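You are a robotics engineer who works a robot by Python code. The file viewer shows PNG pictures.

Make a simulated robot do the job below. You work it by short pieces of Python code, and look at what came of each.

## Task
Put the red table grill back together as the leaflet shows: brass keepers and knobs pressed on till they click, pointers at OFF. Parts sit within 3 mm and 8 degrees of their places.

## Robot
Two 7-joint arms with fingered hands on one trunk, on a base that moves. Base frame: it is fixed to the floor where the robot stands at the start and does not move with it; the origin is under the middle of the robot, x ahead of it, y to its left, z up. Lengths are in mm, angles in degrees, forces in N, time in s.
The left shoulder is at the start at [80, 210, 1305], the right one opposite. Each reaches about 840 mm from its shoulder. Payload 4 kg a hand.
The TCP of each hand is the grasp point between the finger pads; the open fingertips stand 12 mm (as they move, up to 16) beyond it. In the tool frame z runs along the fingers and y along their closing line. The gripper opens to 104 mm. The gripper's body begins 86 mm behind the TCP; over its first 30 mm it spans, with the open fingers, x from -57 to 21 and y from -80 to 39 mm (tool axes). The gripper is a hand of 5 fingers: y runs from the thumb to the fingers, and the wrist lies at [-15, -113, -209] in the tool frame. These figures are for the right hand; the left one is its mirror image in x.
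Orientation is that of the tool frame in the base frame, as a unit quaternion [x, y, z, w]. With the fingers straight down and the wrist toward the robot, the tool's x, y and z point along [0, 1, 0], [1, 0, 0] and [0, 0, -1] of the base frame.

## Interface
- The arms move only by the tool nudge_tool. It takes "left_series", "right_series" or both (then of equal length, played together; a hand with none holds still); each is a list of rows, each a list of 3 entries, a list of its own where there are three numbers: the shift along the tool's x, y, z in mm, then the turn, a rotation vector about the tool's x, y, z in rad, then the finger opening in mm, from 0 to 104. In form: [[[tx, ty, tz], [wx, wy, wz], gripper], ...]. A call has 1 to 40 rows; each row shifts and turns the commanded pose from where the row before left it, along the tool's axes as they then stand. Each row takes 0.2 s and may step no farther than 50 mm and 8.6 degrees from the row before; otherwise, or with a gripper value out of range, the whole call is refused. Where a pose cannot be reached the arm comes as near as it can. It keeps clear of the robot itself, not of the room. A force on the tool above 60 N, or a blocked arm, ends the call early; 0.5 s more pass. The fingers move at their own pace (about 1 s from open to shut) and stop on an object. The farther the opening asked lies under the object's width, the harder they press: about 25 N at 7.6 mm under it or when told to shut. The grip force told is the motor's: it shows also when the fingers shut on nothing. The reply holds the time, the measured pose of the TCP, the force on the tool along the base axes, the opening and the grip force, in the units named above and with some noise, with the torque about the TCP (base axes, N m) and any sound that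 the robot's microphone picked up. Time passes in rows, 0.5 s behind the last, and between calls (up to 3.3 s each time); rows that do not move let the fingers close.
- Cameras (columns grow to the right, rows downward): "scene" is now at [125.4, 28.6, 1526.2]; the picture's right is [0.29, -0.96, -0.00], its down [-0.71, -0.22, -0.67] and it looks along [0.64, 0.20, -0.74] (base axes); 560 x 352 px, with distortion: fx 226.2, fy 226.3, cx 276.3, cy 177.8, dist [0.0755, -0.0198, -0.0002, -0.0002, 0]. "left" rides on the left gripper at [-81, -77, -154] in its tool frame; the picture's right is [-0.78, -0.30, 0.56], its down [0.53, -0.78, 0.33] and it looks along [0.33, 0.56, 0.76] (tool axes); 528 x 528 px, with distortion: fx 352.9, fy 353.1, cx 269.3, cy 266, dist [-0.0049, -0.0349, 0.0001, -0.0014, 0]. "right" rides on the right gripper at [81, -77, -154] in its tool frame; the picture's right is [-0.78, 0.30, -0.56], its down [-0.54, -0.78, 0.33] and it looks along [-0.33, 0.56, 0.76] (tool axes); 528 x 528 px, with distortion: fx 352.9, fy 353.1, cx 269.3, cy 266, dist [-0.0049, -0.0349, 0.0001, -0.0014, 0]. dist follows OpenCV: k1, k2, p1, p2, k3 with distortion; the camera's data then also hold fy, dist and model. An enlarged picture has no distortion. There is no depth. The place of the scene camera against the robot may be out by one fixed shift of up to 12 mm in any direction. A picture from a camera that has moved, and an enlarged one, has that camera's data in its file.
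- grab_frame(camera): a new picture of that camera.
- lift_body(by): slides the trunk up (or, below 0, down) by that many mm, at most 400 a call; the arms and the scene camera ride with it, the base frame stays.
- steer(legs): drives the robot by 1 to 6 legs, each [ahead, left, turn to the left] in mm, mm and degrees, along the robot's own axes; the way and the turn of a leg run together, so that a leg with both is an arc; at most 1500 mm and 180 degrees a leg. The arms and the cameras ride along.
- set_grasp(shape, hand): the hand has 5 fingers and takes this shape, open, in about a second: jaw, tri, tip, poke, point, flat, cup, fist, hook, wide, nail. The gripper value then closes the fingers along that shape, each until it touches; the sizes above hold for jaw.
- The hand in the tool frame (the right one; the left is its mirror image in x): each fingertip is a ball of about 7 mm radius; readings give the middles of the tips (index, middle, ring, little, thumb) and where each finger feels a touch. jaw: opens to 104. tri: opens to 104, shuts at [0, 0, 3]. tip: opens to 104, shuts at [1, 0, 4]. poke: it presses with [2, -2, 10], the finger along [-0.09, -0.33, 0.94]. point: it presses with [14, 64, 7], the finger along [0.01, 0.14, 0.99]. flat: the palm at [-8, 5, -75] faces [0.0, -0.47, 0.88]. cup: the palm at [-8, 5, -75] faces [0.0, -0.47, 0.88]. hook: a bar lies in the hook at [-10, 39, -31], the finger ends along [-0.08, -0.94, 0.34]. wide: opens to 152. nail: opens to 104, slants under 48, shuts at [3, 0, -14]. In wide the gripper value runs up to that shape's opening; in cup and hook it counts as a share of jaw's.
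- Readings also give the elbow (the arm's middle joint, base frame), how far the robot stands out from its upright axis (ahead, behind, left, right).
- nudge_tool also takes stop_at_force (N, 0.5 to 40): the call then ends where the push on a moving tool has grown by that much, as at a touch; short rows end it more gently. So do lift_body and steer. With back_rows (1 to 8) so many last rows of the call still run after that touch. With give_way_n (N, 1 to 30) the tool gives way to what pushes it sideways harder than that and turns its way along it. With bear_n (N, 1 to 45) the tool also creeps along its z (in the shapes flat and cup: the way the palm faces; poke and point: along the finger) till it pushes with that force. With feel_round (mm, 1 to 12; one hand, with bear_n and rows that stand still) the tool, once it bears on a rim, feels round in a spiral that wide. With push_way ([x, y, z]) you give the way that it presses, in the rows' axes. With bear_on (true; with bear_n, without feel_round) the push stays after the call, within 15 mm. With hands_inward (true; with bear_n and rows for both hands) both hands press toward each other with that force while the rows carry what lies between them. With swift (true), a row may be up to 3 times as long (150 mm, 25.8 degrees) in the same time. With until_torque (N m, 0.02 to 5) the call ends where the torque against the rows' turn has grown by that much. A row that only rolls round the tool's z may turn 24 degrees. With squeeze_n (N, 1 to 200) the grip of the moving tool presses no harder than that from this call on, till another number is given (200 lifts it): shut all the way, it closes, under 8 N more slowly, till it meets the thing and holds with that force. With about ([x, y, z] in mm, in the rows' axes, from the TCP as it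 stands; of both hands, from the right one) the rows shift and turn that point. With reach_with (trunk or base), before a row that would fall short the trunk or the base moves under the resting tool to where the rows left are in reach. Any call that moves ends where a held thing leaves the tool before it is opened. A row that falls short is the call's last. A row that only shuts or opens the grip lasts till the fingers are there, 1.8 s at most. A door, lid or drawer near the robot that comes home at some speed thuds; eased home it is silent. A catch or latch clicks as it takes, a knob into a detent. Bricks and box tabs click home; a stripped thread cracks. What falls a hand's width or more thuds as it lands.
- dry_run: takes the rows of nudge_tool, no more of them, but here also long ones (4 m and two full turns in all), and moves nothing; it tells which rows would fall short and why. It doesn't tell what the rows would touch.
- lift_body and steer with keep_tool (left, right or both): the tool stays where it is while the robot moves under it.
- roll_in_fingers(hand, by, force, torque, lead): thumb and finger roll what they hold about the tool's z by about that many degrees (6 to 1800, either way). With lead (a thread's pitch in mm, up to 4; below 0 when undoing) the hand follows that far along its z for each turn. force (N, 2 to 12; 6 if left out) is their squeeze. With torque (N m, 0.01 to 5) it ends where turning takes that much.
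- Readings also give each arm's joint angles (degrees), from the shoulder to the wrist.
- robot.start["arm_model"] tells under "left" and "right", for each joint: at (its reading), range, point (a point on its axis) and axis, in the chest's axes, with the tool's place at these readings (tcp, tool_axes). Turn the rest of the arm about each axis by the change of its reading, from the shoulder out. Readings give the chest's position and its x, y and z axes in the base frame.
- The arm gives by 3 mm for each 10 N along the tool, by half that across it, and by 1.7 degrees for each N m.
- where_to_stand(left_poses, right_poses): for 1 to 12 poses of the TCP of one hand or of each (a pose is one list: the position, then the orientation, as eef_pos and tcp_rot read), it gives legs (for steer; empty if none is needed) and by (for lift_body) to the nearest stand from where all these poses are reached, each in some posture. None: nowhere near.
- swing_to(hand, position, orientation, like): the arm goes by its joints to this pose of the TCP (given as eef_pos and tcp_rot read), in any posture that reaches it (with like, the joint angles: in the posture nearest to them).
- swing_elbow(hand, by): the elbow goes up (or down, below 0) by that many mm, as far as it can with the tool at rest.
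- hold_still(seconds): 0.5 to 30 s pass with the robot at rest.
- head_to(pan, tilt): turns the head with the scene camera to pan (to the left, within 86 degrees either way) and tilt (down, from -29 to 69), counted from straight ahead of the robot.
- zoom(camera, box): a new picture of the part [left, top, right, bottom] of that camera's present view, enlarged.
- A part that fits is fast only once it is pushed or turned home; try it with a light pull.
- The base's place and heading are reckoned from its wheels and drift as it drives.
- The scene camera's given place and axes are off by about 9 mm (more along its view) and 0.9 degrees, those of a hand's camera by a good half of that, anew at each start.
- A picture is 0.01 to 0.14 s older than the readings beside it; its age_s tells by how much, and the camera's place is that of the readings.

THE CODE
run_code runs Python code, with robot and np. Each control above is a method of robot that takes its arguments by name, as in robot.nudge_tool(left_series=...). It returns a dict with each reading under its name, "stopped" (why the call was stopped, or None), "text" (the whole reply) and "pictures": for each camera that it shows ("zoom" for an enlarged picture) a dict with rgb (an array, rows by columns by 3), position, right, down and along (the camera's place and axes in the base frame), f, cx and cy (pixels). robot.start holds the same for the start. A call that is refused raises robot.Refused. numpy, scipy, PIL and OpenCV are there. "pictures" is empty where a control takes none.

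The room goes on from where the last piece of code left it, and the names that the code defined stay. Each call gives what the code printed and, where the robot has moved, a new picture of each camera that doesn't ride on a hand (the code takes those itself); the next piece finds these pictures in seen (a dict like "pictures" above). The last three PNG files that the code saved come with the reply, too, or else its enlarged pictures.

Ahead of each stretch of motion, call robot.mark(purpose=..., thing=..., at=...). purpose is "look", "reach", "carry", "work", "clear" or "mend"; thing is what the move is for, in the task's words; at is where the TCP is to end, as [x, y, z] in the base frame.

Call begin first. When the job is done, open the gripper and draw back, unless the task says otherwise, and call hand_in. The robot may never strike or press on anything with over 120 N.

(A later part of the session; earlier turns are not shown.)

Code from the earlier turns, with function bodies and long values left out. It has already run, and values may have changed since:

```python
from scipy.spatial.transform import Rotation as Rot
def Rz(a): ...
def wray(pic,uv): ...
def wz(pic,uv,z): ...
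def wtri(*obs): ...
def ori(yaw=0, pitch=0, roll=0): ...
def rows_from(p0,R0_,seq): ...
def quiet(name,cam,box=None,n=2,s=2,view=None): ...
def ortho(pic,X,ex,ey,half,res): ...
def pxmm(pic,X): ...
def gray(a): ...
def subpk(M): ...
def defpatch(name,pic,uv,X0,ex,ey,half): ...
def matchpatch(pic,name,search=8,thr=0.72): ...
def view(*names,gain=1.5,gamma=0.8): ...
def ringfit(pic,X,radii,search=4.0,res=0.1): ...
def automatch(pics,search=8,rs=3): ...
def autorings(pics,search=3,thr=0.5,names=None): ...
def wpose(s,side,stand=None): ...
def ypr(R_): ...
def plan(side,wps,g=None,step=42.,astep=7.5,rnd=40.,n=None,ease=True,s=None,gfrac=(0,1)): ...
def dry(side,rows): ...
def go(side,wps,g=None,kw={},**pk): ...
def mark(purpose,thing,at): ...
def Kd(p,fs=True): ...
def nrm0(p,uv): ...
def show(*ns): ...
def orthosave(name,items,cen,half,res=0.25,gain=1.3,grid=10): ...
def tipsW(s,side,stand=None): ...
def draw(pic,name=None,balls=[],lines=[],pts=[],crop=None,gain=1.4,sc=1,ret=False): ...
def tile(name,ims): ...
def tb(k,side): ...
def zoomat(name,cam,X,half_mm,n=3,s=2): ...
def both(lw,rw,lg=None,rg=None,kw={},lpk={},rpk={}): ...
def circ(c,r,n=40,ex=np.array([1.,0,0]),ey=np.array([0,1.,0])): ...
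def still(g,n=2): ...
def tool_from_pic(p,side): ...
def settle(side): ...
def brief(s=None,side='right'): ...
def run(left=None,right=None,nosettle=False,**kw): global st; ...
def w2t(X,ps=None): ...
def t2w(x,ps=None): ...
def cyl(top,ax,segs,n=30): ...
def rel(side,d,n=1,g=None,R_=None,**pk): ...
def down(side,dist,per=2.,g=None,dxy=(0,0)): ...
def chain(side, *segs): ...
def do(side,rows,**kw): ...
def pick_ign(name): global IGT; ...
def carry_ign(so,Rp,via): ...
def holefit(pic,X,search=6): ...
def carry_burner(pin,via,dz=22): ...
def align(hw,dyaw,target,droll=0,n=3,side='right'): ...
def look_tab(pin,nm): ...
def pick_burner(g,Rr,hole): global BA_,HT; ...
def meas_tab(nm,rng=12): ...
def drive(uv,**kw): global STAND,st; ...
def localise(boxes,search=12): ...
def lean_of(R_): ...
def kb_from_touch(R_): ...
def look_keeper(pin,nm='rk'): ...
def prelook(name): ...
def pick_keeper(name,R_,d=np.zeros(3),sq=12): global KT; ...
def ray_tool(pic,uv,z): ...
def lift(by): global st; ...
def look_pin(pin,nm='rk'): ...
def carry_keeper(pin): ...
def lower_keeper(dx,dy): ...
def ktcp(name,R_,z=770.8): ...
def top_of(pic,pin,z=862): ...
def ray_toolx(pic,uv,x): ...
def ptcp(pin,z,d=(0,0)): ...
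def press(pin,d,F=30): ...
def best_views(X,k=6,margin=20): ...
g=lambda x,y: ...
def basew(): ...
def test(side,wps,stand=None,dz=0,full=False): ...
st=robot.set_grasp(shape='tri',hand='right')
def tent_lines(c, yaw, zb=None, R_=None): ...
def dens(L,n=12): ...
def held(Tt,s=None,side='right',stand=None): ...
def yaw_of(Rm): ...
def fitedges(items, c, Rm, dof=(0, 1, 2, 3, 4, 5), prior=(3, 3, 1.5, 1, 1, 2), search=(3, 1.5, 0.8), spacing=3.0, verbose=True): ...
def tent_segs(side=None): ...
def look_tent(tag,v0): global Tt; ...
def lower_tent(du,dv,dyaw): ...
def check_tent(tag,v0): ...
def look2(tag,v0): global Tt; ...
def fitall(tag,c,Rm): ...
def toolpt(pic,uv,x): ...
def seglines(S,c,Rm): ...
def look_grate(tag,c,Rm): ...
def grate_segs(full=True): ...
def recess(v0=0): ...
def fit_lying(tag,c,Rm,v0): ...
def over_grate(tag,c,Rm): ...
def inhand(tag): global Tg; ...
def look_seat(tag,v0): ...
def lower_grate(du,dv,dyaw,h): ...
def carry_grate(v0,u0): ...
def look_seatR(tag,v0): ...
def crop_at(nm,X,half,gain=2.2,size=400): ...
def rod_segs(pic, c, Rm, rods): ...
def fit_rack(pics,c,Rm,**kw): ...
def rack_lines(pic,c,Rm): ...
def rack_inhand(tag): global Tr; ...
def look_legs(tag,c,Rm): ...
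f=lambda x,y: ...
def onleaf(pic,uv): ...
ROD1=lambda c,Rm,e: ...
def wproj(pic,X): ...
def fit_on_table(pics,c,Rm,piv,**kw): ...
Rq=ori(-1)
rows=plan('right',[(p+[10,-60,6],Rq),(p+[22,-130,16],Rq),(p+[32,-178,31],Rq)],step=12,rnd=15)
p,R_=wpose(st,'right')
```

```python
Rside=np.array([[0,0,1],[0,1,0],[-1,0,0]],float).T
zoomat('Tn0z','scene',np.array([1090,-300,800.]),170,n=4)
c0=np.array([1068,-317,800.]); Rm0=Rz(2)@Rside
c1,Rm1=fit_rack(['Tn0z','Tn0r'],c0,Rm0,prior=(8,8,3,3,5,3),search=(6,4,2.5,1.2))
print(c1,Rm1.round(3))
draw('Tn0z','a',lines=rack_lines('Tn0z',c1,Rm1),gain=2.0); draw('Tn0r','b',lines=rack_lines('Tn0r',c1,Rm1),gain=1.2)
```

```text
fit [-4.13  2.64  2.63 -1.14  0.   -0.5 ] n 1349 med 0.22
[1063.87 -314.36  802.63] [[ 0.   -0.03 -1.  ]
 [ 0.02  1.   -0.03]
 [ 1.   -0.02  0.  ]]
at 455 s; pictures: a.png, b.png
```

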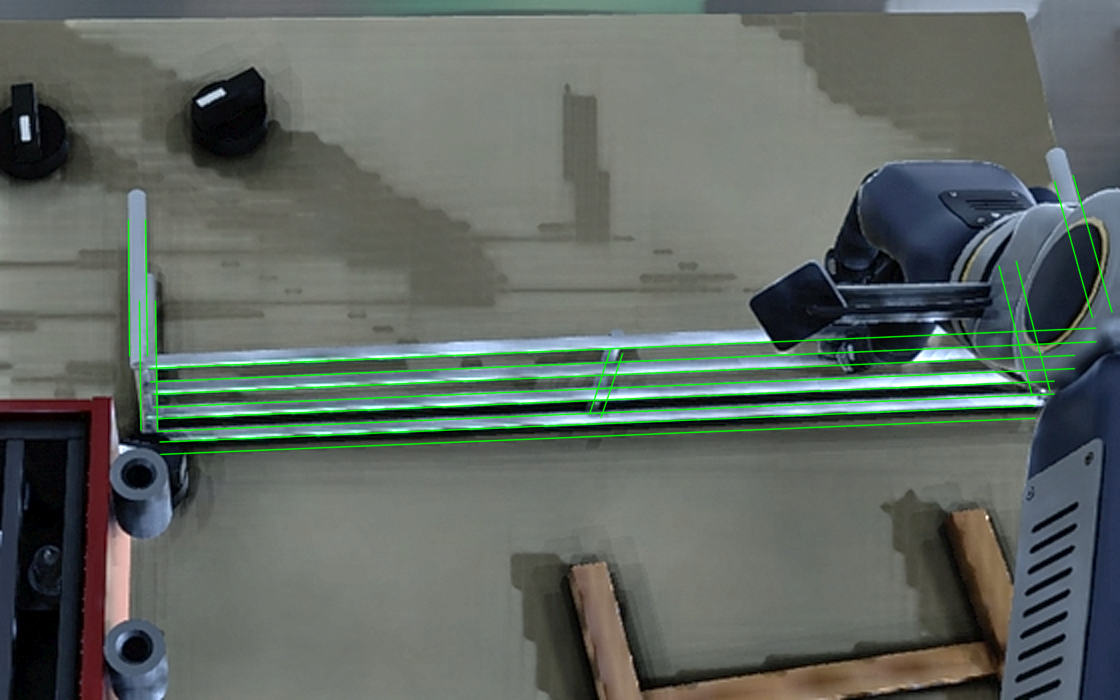

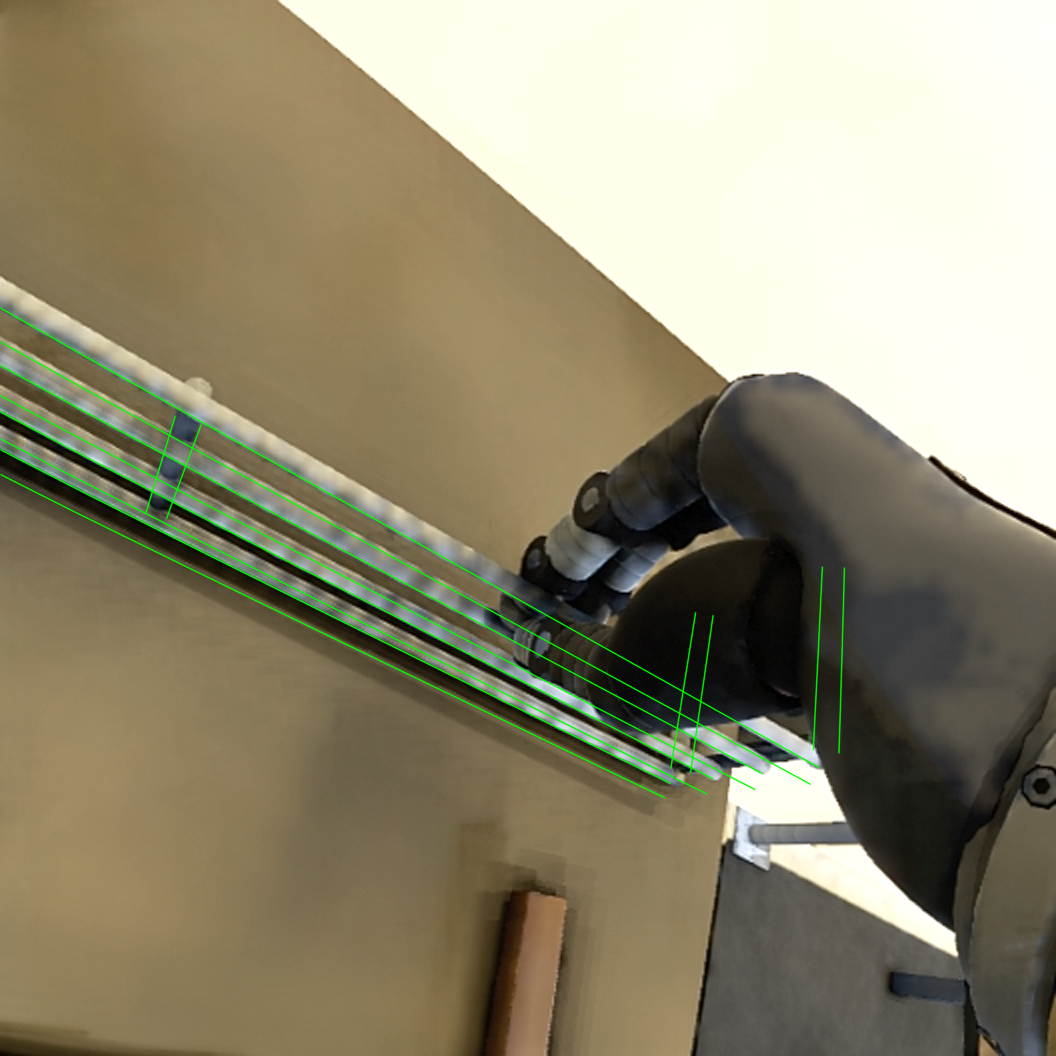

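```python
c1,Rm1=fit_rack(['Tn0z','Tn0r'],c1+[6.5,0,0],Rm1,prior=(8,8,3,3,5,3),search=(2.5,1.8,1.2))
print(c1,Rm1.round(3)); print('rod1 at hand',ROD1(c1,Rm1,-105), 'rod4 ends',[ (c1+Rm1@np.array([-35,e,-2.])).round(1) for e in (214,-214)], 'leg tips',[ (c1+Rm1@np.array([-35,e,-92.])).round(1) for e in (214,-214)])
draw('Tn0z','a',lines=rack_lines('Tn0z',c1,Rm1),gain=2.0); draw('Tn0r','b',lines=rack_lines('Tn0r',c1,Rm1),gain=1.2)
```

```text
fit [-1.84 -0.13  3.94  0.   -0.49 -0.02] n 1689 med 0.14
[1068.54 -314.5   806.56] [[-0.01 -0.03 -1.  ]
 [ 0.02  1.   -0.03]
 [ 1.   -0.02 -0.01]]
rod1 at hand [1072.93 -418.69  843.68] rod4 ends [array([1065.4, -101.3,  767.3]), array([1076.3, -529. ,  775.9])] leg tips [array([1155.3,  -98.9,  768. ]), array([1166.3, -526.7,  776.6])]
at 455 s; pictures: a.png, b.png
```

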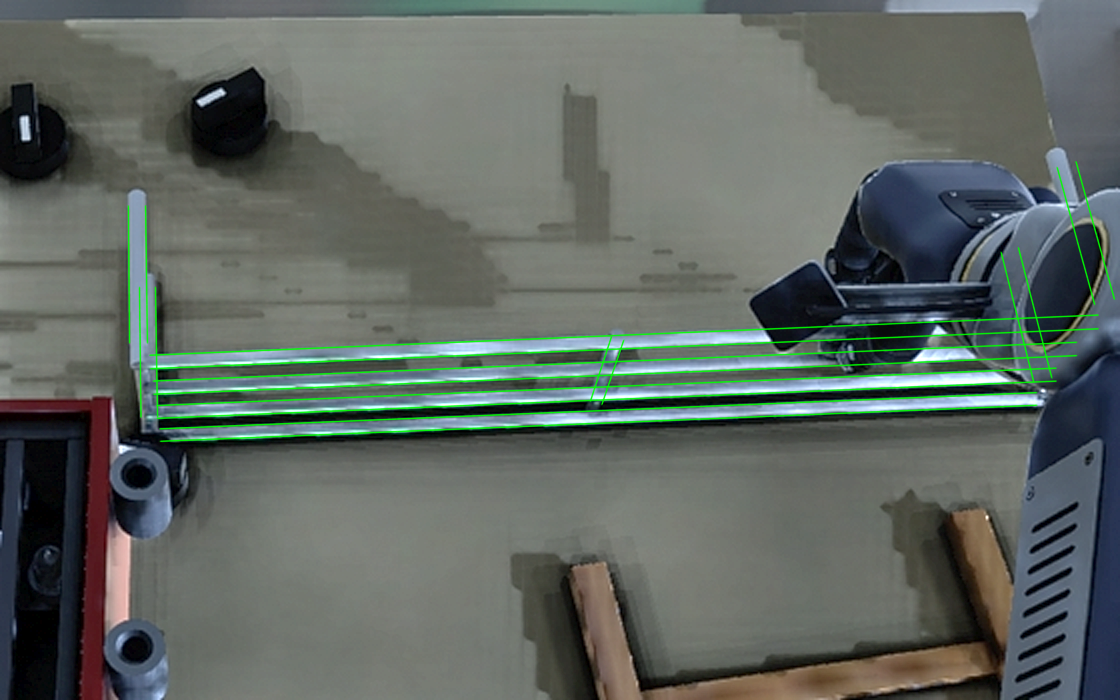

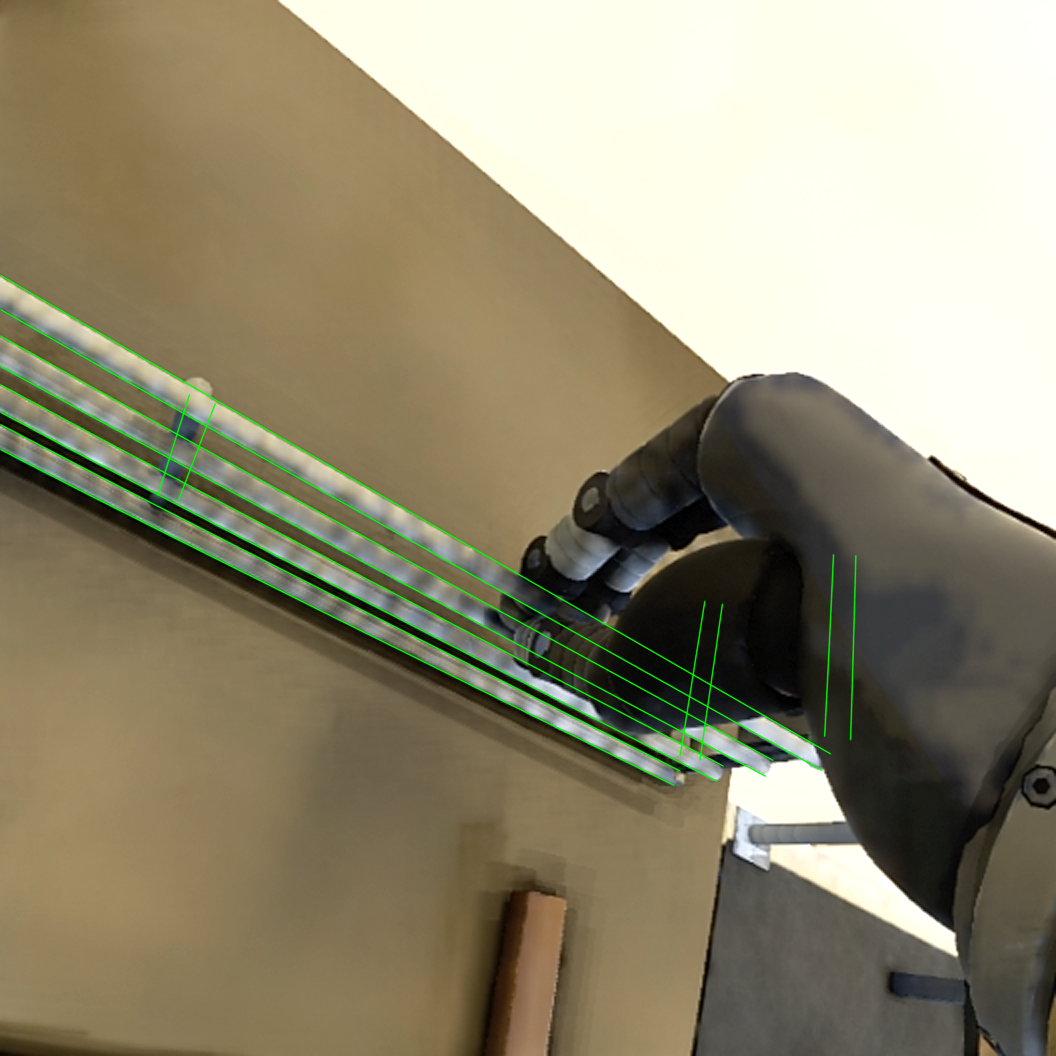

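```python
Rg=ori(1.4,18,0); pg=np.array([1070.5,-314.5,804.])
mark('mend','warming rack',pg)
p,R_=wpose(st,'right')
rows=chain('right',([p+[0,0,-4.5]],dict(n=3)),('still',46,1),([(np.array([1071,-340,822.]),ori(1,14,0)),(pg,Rg)],dict(step=30,rnd=15)))
print(len(rows)); do('right',rows,stop_at_force=None) if False else do('right',rows)
quiet('Tn1r','right',None,n=3); zoomat('Tn1z','scene',np.array([1090,-300,800.]),170,n=4)
c2,Rm2=fit_rack(['Tn1z','Tn1r'],[1067,-314,799.5],Rz(1.4)@Rside,dof=(0,1,5),prior=(8,8,3,3,5,3),search=(2.5,1.8,1.2))
print(c2,Rm2.round(3))
draw('Tn1z','a',lines=rack_lines('Tn1z',c2,Rm2),gain=2.0); draw('Tn1r','b',lines=rack_lines('Tn1r',c2,Rm2),balls=tb('Tn1r','right'),gain=1.2)
```

```text
10
t=458.2 stop= | right W=[1071.2 -315.   805. ] ypr=[ 1.4 18.1 -0. ] F=[-0.9 -1.   2. ] tq=[-0.04 -0.04 -0.01] w=44.6 gf=0.0 J=[-8, -6, 2, 85, -9, -24, 11] elb=[ 602. -364. 1006.]
   + right_touch : [None, None, [-29.0, 12.1, -29.9], None, None]
fit [-2.5  -0.17  0.    0.    0.    0.05] n 1140 med 0.31
[1064.5  -314.17  799.5 ] [[ 0.   -0.03 -1.  ]
 [ 0.    1.   -0.03]
 [ 1.    0.    0.  ]]
at 458 s; pictures: scene, a.png, b.png
```

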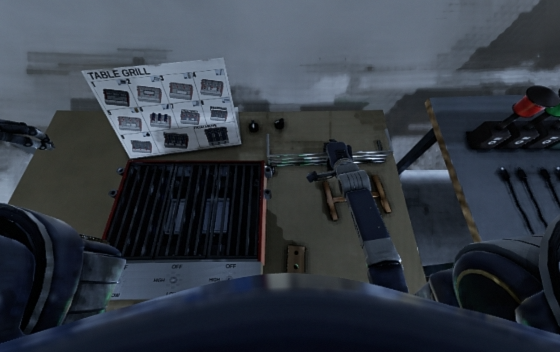

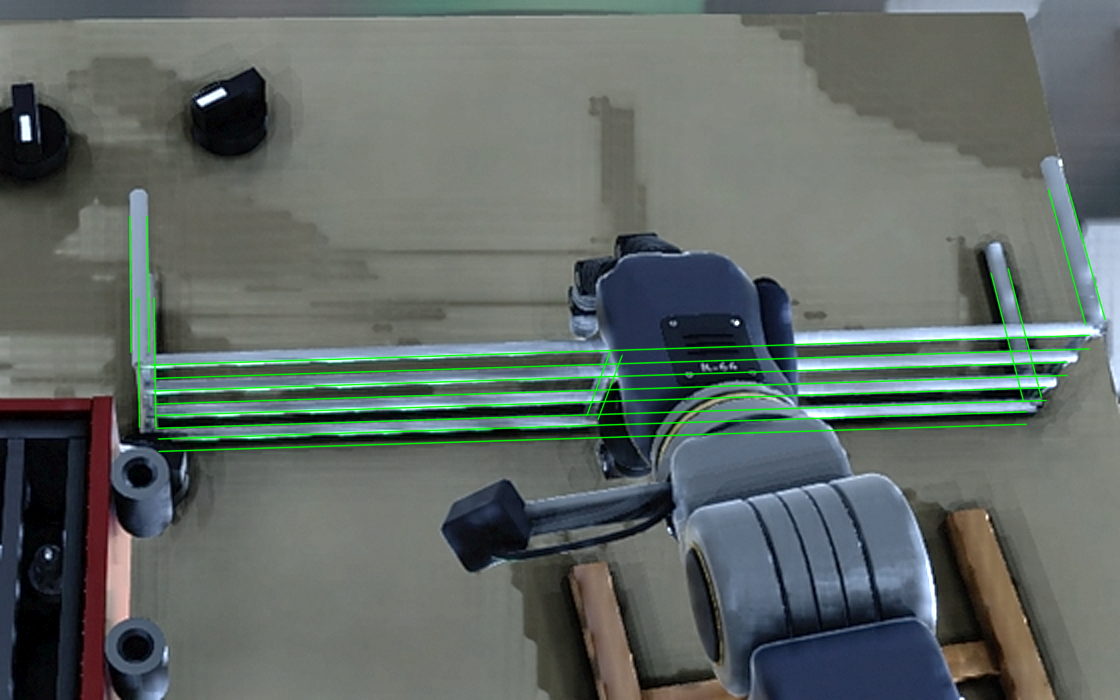

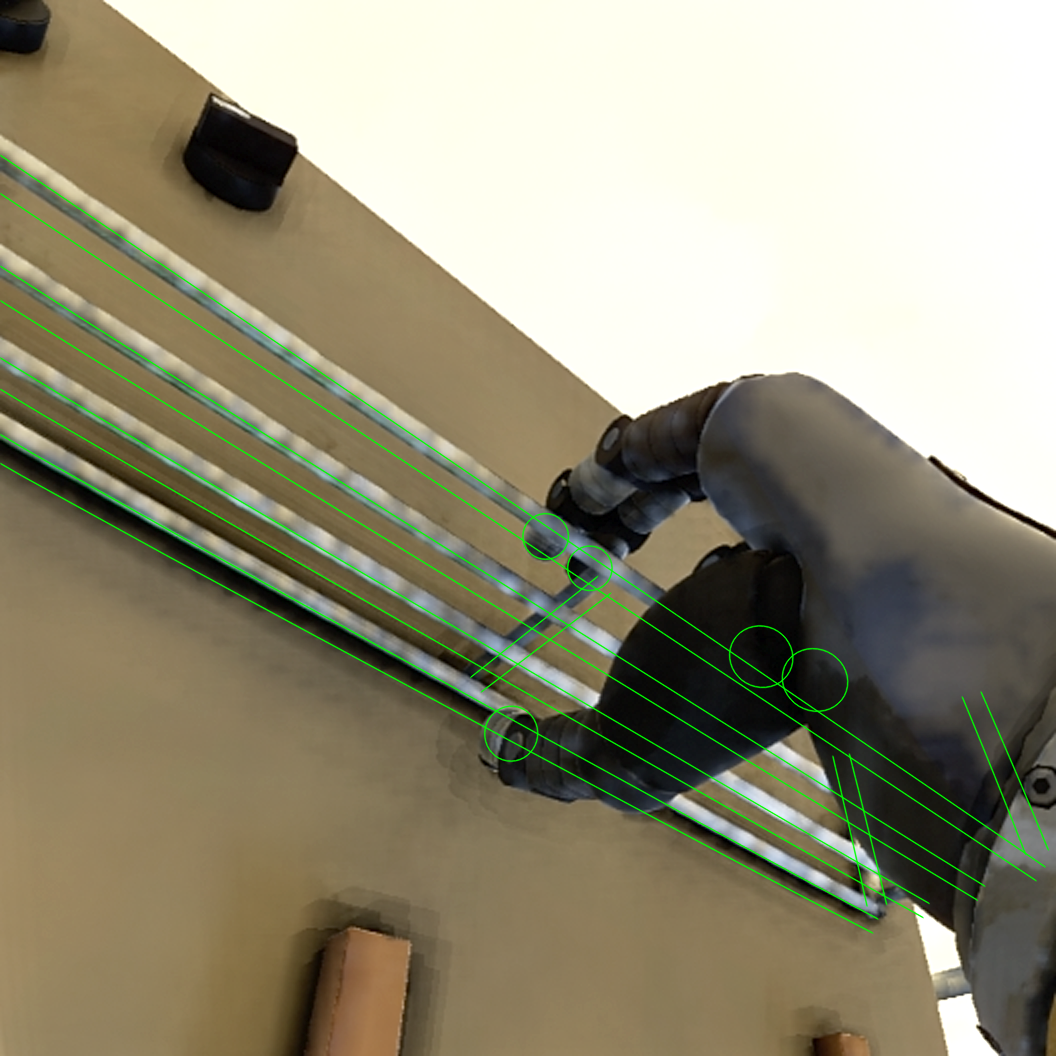

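```python
c2,Rm2=fit_rack(['Tn1z','Tn1r'],[1071.5,-314,799.5],Rz(1.4)@Rside,dof=(0,1,4,5),prior=(8,8,3,3,5,3),search=(2.5,1.8,1.2))
print(c2,Rm2.round(3))
p,R_=wpose(st,'right')
for nm,X in [('rod1',(35,0,-2)),('rod2',(11.67,0,-2)),('rod3',(-11.67,0,-2)),('cross',(0,0,-7))]: print(nm,(R_.T@(c2+Rm2@np.array(X,float)-p)).round(1))
print(st['right_fingertips'])
draw('Tn1z','a',lines=rack_lines('Tn1z',c2,Rm2),gain=2.0); draw('Tn1r','b',lines=rack_lines('Tn1r',c2,Rm2),balls=tb('Tn1r','right'),gain=1.2)
```

```text
fit [-0.67 -0.17  0.    0.   -0.22  0.26] n 1713 med 0.18
[1070.83 -314.17  799.5 ] [[-0.   -0.03 -1.  ]
 [-0.    1.   -0.03]
 [ 1.   -0.   -0.  ]]
rod1 [  0.9  10.7 -27.6]
rod2 [ 0.9  3.5 -5.4]
rod3 [ 0.9 -3.7 16.8]
cross [0.9 4.7 7.2]
[[9.6, 29.9, 3.9], [-8.7, 29.5, 4.2], [-25.1, -7.1, -55.7], [-35.9, -8.9, -62.3], [-0.3, -30.1, 3.1]]
at 458 s; pictures: a.png, b.png
```

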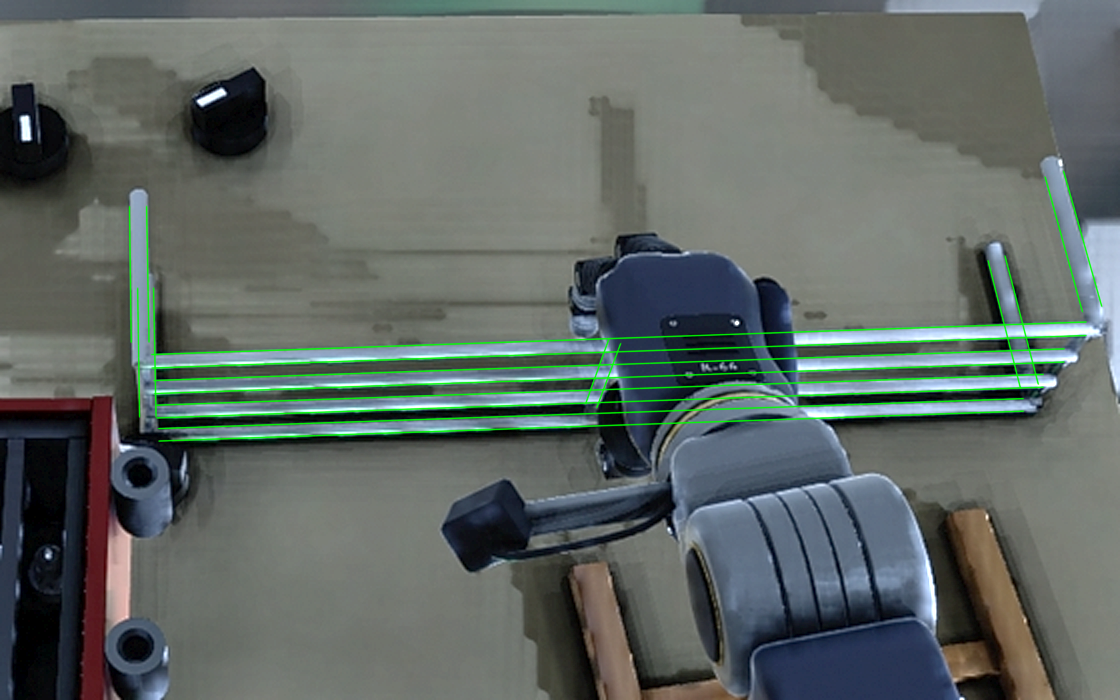

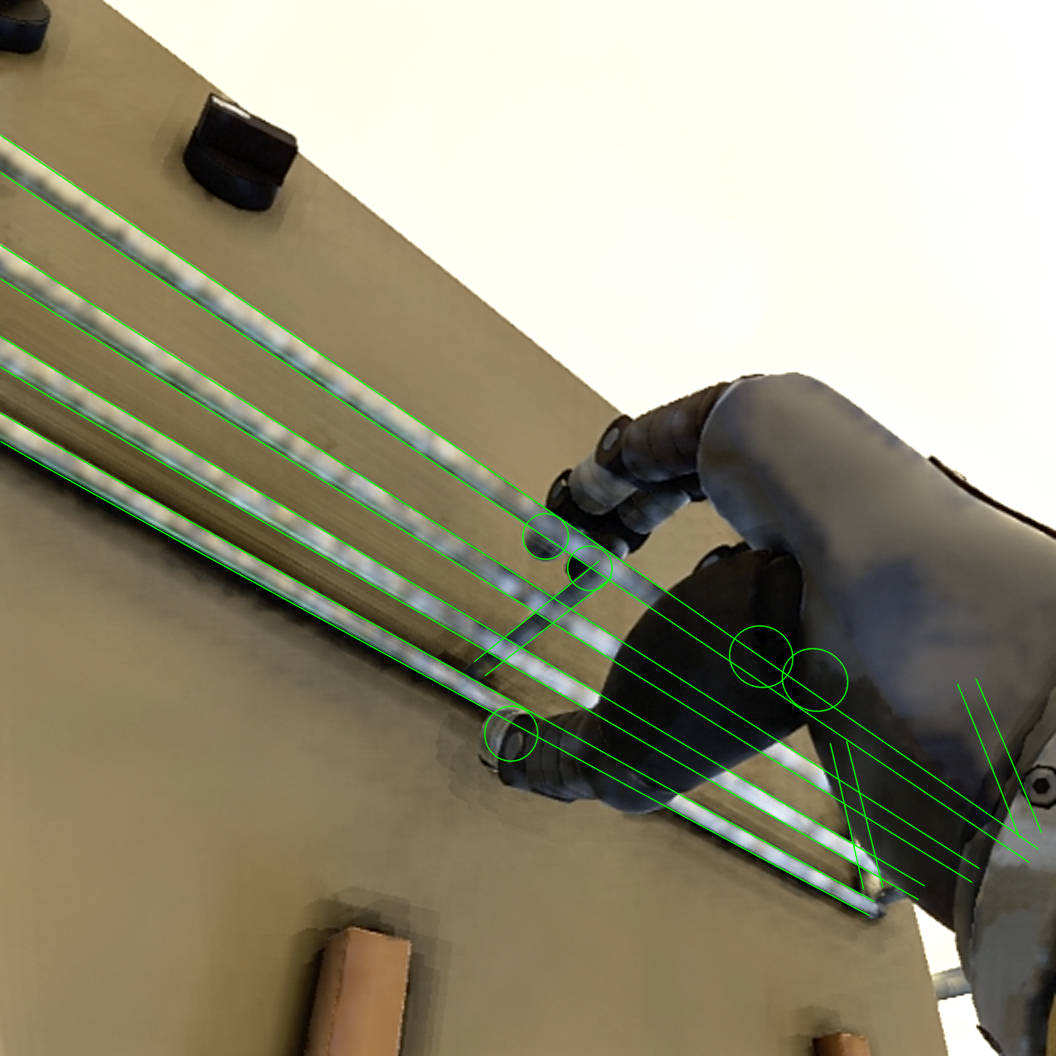

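```python
rows=[[[0.5,1.2,-0.4],[0,0,0],24]]+still(10,1)+still(0,3)
run(right=rows,squeeze_n=18)
print(st['right_fingertips'],st['right_touch'])
quiet('Tn2r','right',None,n=3); zoomat('Tn2z','scene',np.array([1090,-300,800.]),170,n=4)
c3,Rm3=fit_rack(['Tn2z','Tn2r'],c2,Rm2,dof=(0,1,4,5),prior=(8,8,3,3,5,3),search=(2.5,1.8,1.2))
print(c3,Rm3.round(3))
p,R_=wpose(st,'right')
print(((tipsW(st,'right')-c3)@Rm3).round(1))
draw('Tn2z','a',lines=rack_lines('Tn2z',c3,Rm3),gain=2.0); draw('Tn2r','b',lines=rack_lines('Tn2r',c3,Rm3),balls=tb('Tn2r','right'),gain=1.2)
```

```text
t=460.2 stop= | right W=[1071.4 -315.1  804.3] ypr=[ 1.5 17.7 -0.2] F=[0.4 0.7 0. ] tq=[-0.05  0.05  0.04] w=5.1 gf=17.1 J=[-8, -6, 2, 84, -9, -24, 11] elb=[ 605. -366. 1009.]
   + right_touch : [[7.3, 6.2, -0.9], [-7.4, 4.7, -1.9], [-28.1, 4.0, -37.8], None, [1.0, 0.6, -2.3]]
[[8.2, 7.1, 3.3], [-7.5, 5.4, 2.1], [-24.8, -5.2, -65.9], [-36.0, -6.4, -70.3], [1.3, -3.1, 0.1]] [[7.3, 6.2, -0.9], [-7.4, 4.7, -1.9], [-28.1, 4.0, -37.8], None, [1.0, 0.6, -2.3]]
fit [-0.64 -0.85  0.    0.    0.09 -0.04] n 1786 med 0.26
[1070.19 -315.01  799.5 ] [[-0.   -0.03 -1.  ]
 [-0.    1.   -0.03]
 [ 1.   -0.   -0.  ]]
[[  3.8   8.   -9. ]
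 [  4.5  -7.7  -7. ]
 [ 66.2 -24.7  23.7]
 [ 70.  -35.9  26.2]
 [  3.8   1.2   1.7]]
at 460 s; pictures: scene, a.png, b.png
```

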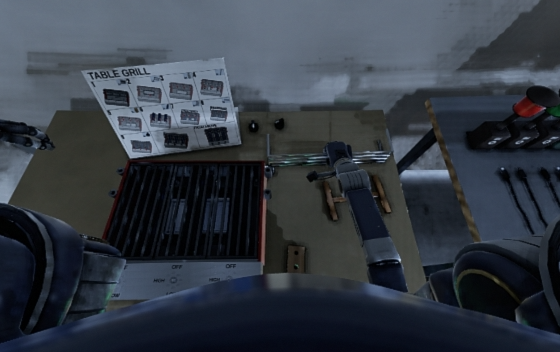

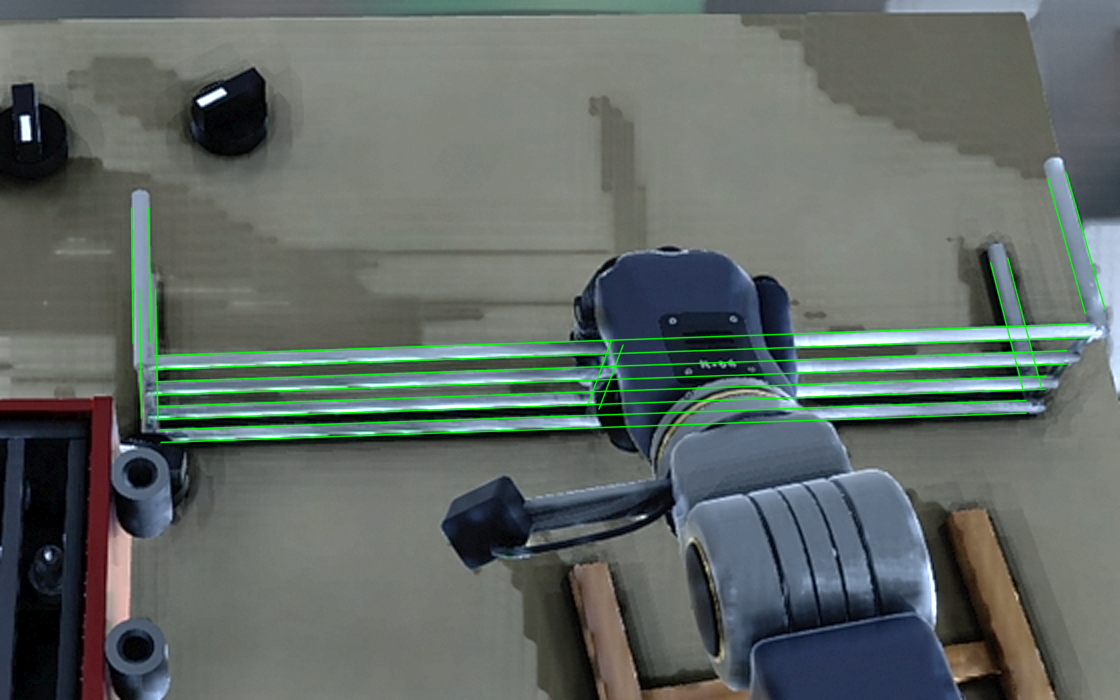

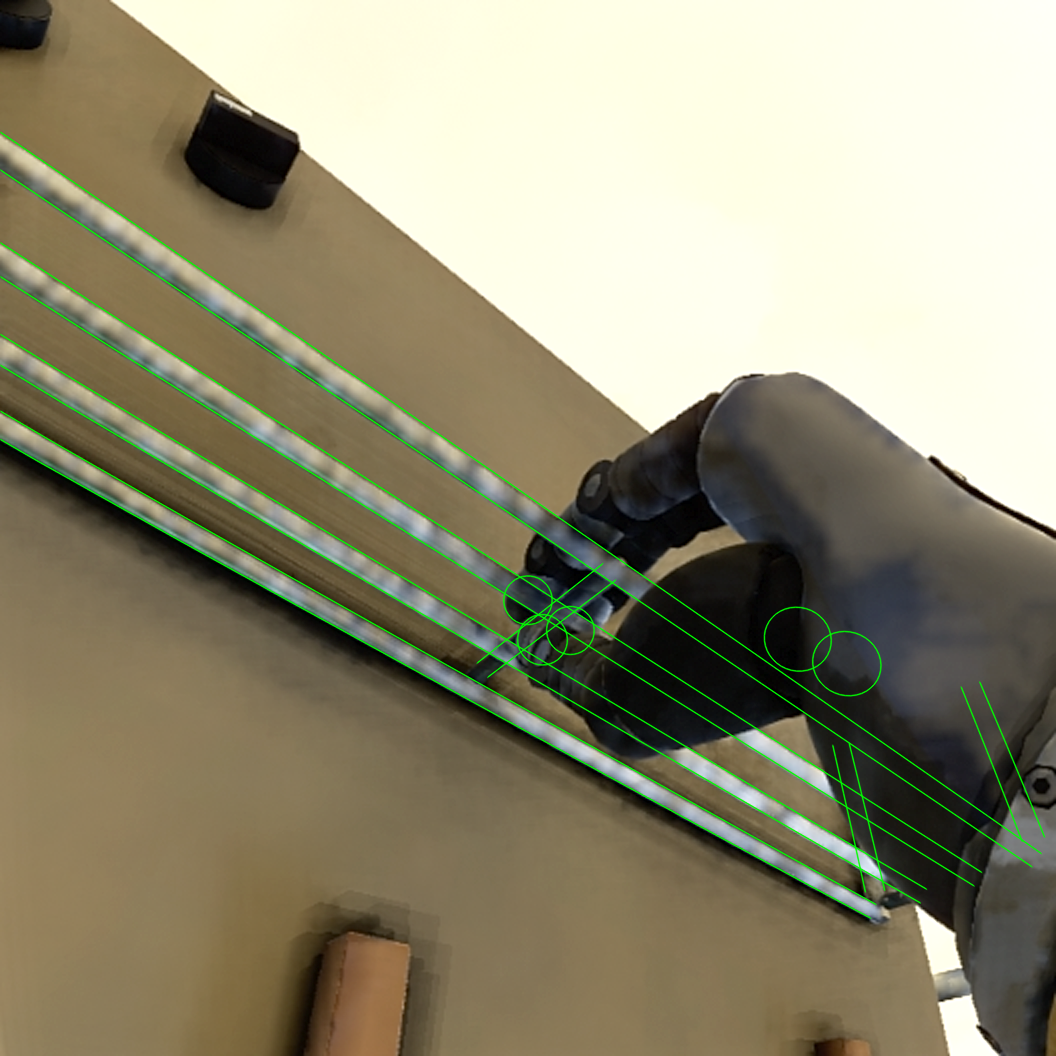

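```python
p,R_=wpose(st,'right'); Tr=(R_.T@(c3-p),R_.T@Rm3)
mark('mend','warming rack',p+[6,-4,60])
go('right',[p+[2,-1,20],p+[6,-4,60]],step=8,rnd=5)
print(st['right_fingertips'],st['right_touch'])
def rack2(tag,X=None,half=170,prior=(3,3,3,3,6,3),search=(4,2.5,1.2),show=True):
    global Tr
    c,Rm=held(Tr); quiet(tag+'r','right',None,n=3); zoomat(tag+'z','scene',c if X is None else X,half,n=4)
    c,Rm=fit_rack([tag+'z',tag+'r'],c,Rm,prior=prior,search=search)
    p,R_=wpose(st,'right'); Tn=(R_.T@(c-p),R_.T@Rm)
    print('centre',c.round(1),'long axis yaw/seesaw',np.degrees([np.arctan2(-Rm[0,1],Rm[1,1]),np.arcsin(Rm[2,1])]).round(2),'turn from upright',np.degrees(np.arctan2(Rm[2,0],Rm[2,2])).round(1))
    print('in-hand change',(Tn[0]-Tr[0]).round(1),np.degrees(Rot.from_matrix(Tn[1]@Tr[1].T).as_rotvec()).round(1),'tips',((tipsW(st,'right')-c)@Rm)[[0,1,4]].round(1).tolist())
    if show: draw(tag+'z','a',lines=rack_lines(tag+'z',c,Rm),gain=2.0); draw(tag+'r','b',lines=rack_lines(tag+'r',c,Rm),gain=1.2)
    return c,Rm,Tn
c4,Rm4,Tn=rack2('Tn3')
```

```text
t=462.6 stop= | right W=[1077.3 -318.8  865. ] ypr=[ 1.3 17.8  0. ] F=[-0.6  0.2 -3.6] tq=[-0.05  0.06 -0.01] w=3.3 gf=18.6 J=[-8, -5, 3, 96, -5, -36, 6] elb=[ 609. -363. 1008.]
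   + right_touch : [[7.3, 5.7, -1.1], [-6.9, 4.8, -2.8], None, None, [0.9, 2.2, -1.3]]
[[8.2, 7.1, 3.3], [-7.1, 5.0, 3.2], [-25.4, -4.1, -65.9], [-37.0, -5.9, -71.1], [1.3, -3.1, 0.1]] [[7.3, 5.7, -1.1], [-6.9, 4.8, -2.8], None, None, [0.9, 2.2, -1.3]]
fit [-0.6  -0.13 -0.12  0.24  1.19 -0.82] n 1687 med 0.16
centre [1075.5 -318.8  860.1] long axis yaw/seesaw [0.68 0.45] turn from upright 89.1
in-hand change [-0.1 -0.6 -0.1] [1.2 0.  0.9] tips [[4.1, 8.3, -9.4], [3.6, -7.0, -7.5], [3.9, 1.3, 1.2]]
at 463 s; pictures: scene, a.png, b.png
```

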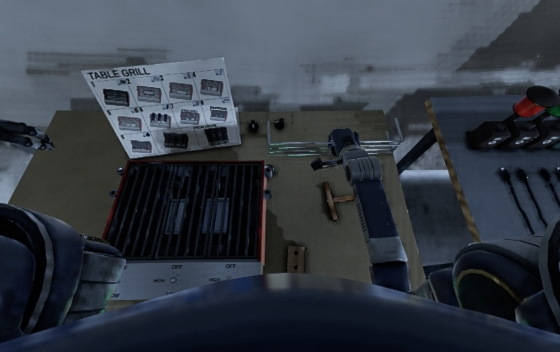

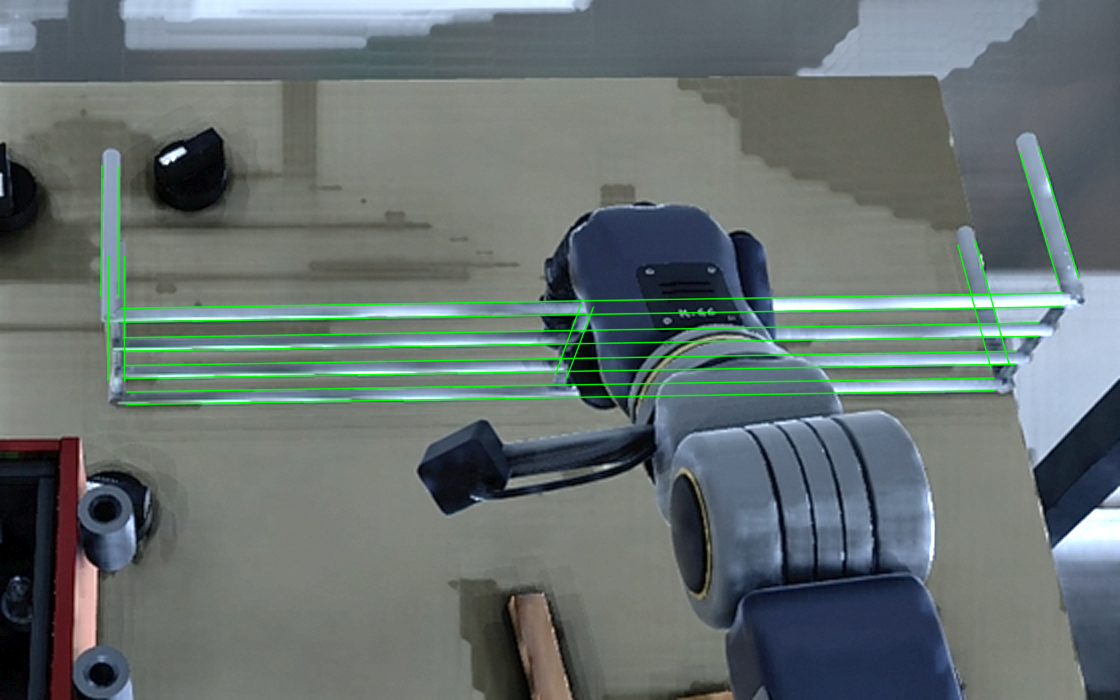

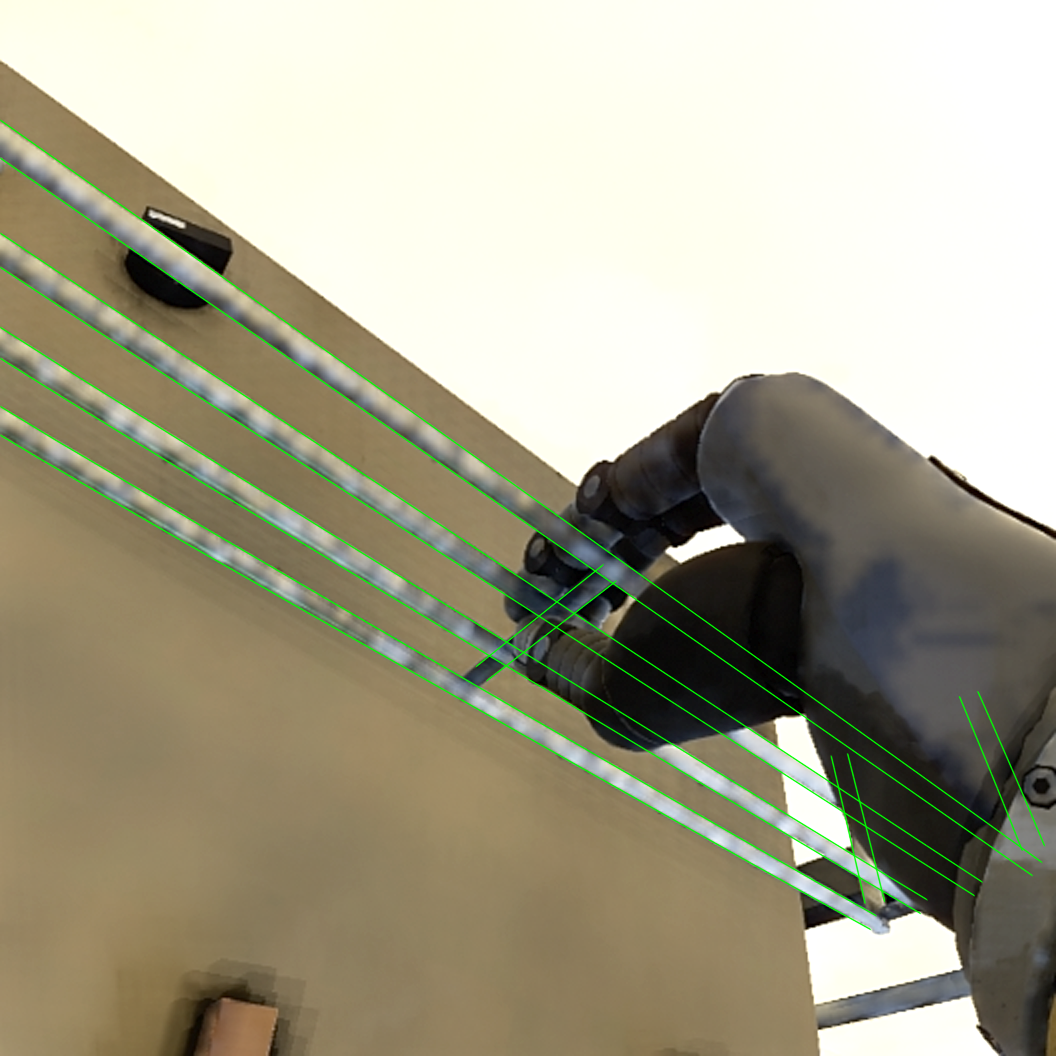

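```python
Tr=Tn
def hand_for(c,Rm,Tt): 
    Rh=Rm@Tt[1].T; return np.array(c,float)-Rh@Tt[0],Rh
ph,Rh=hand_for([930.9,107.7,1030],Rz(-0.34),Tr); print(ph,ypr(Rh))
pl,_=hand_for([930.9,107.7,980],Rz(-0.34),Tr)
for stand in [(569,-152),(569,-40),(585,60),(585,160),(585,260)]:
    for dz in (0,80,160):
        t=test('right',[((1000,-250,1040),ori(0,-30,0)) if False else (ph,Rh),(pl,Rh),(pl+[70,0,10],Rh)],stand=stand,dz=dz)
        print(stand,dz,t[:170])
```

```text
[ 935.87  107.69 1028.3 ] [  1.94 -71.28   1.96]
(569, -152) 0 right hand would fall short: row 1, 2, 3 (row 1: joint 4 at its end (1 is at the shoulder); short by 43.0 mm and 8.0 degrees; no clear posture reaches the last pose from 
(569, -152) 80 right hand would fall short: row 1, 2, 3 (row 1: joint 4 at its end (1 is at the shoulder); short by 61.0 mm and 12.0 degrees; no clear posture reaches the last pose from
(569, -152) 160 right hand would fall short: row 1, 2, 3 (row 1: joint 4 at its end (1 is at the shoulder); short by 81.0 mm and 16.0 degrees; no clear posture reaches the last pose from
(569, -40) 0 right hand would fall short: row 3 (row 3: joint 4 at its end (1 is at the shoulder); short by 40.0 mm and 0.0 degrees; no clear posture reaches the last pose from here; 
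(569, -40) 80 right hand would fall short: row 2, 3 (row 2: joint 4 at its end (1 is at the shoulder); short by 8.0 mm and 0.0 degrees; no clear posture reaches the last pose from here
(569, -40) 160 right hand would fall short: row 1, 2, 3 (row 1: joint 4 at its end (1 is at the shoulder); short by 14.0 mm and 4.0 degrees; no clear posture reaches the last pose from 
(585, 60) 0 every row is in reach
(585, 60) 80 every row is in reach
(585, 60) 160 right hand would fall short: row 3 (row 3: joint 4 at its end (1 is at the shoulder); short by 41.0 mm and 0.0 degrees; the last pose is in reach with the trunk moved by 
(585, 160) 0 every row is in reach
(585, 160) 80 every row is in reach
(585, 160) 160 every row is in reach
(585, 260) 0 every row is in reach
(585, 260) 80 every row is in reach
(585, 260) 160 every row is in reach
at 463 s; pictures: scene
```

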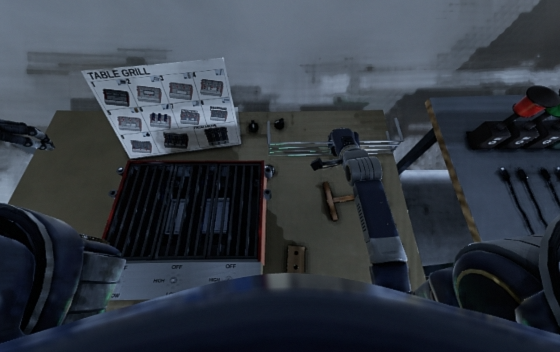

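```python
mark('carry','warming rack',[945,-300,1055])
go('right',[(np.array([1074,-320,985.]),ori(1.5,-15,0)),(np.array([1045,-318,1052.]),ori(1.5,-35,0.5)),(np.array([945,-300,1055.]),ori(1.8,-58,1.5))],step=22,astep=4.5,rnd=30)
print(st['right_fingertips'],st['right_touch'])
c5,Rm5,Tn=rack2('Tn4',half=190)
```

```text
t=467.2 stop= | right W=[ 944.7 -300.8 1054.4] ypr=[  1.8 -57.8   1.4] F=[ 0.5  0.  -3.7] tq=[0.02 0.   0.  ] w=2.4 gf=18.1 J=[-48, 74, 81, 86, -86, -114, -40] elb=[ 827. -127. 1220.]
   + right_touch : [[5.8, 6.9, -2.5], [-6.3, 6.5, -3.0], None, None, [0.9, 2.0, -4.4]]
[[8.5, 6.2, 3.3], [-7.5, 4.8, 2.8], [-25.4, -4.1, -65.9], [-37.0, -5.9, -71.1], [2.2, -1.1, -0.4]] [[5.8, 6.9, -2.5], [-6.3, 6.5, -3.0], None, None, [0.9, 2.0, -4.4]]
fit [ 0.1   1.31  0.65 -0.53 -1.54 -0.33] n 829 med 0.25
centre [ 939.6 -299.5 1055.5] long axis yaw/seesaw [-0.24 -0.3 ] turn from upright 15.1
in-hand change [ 1.3 -0.5 -0.4] [-1.5 -0.   0.6] tips [[3.2, 7.4, -9.2], [3.5, -8.6, -8.0], [4.7, 0.9, -1.2]]
at 467 s; pictures: scene, a.png, b.png
```

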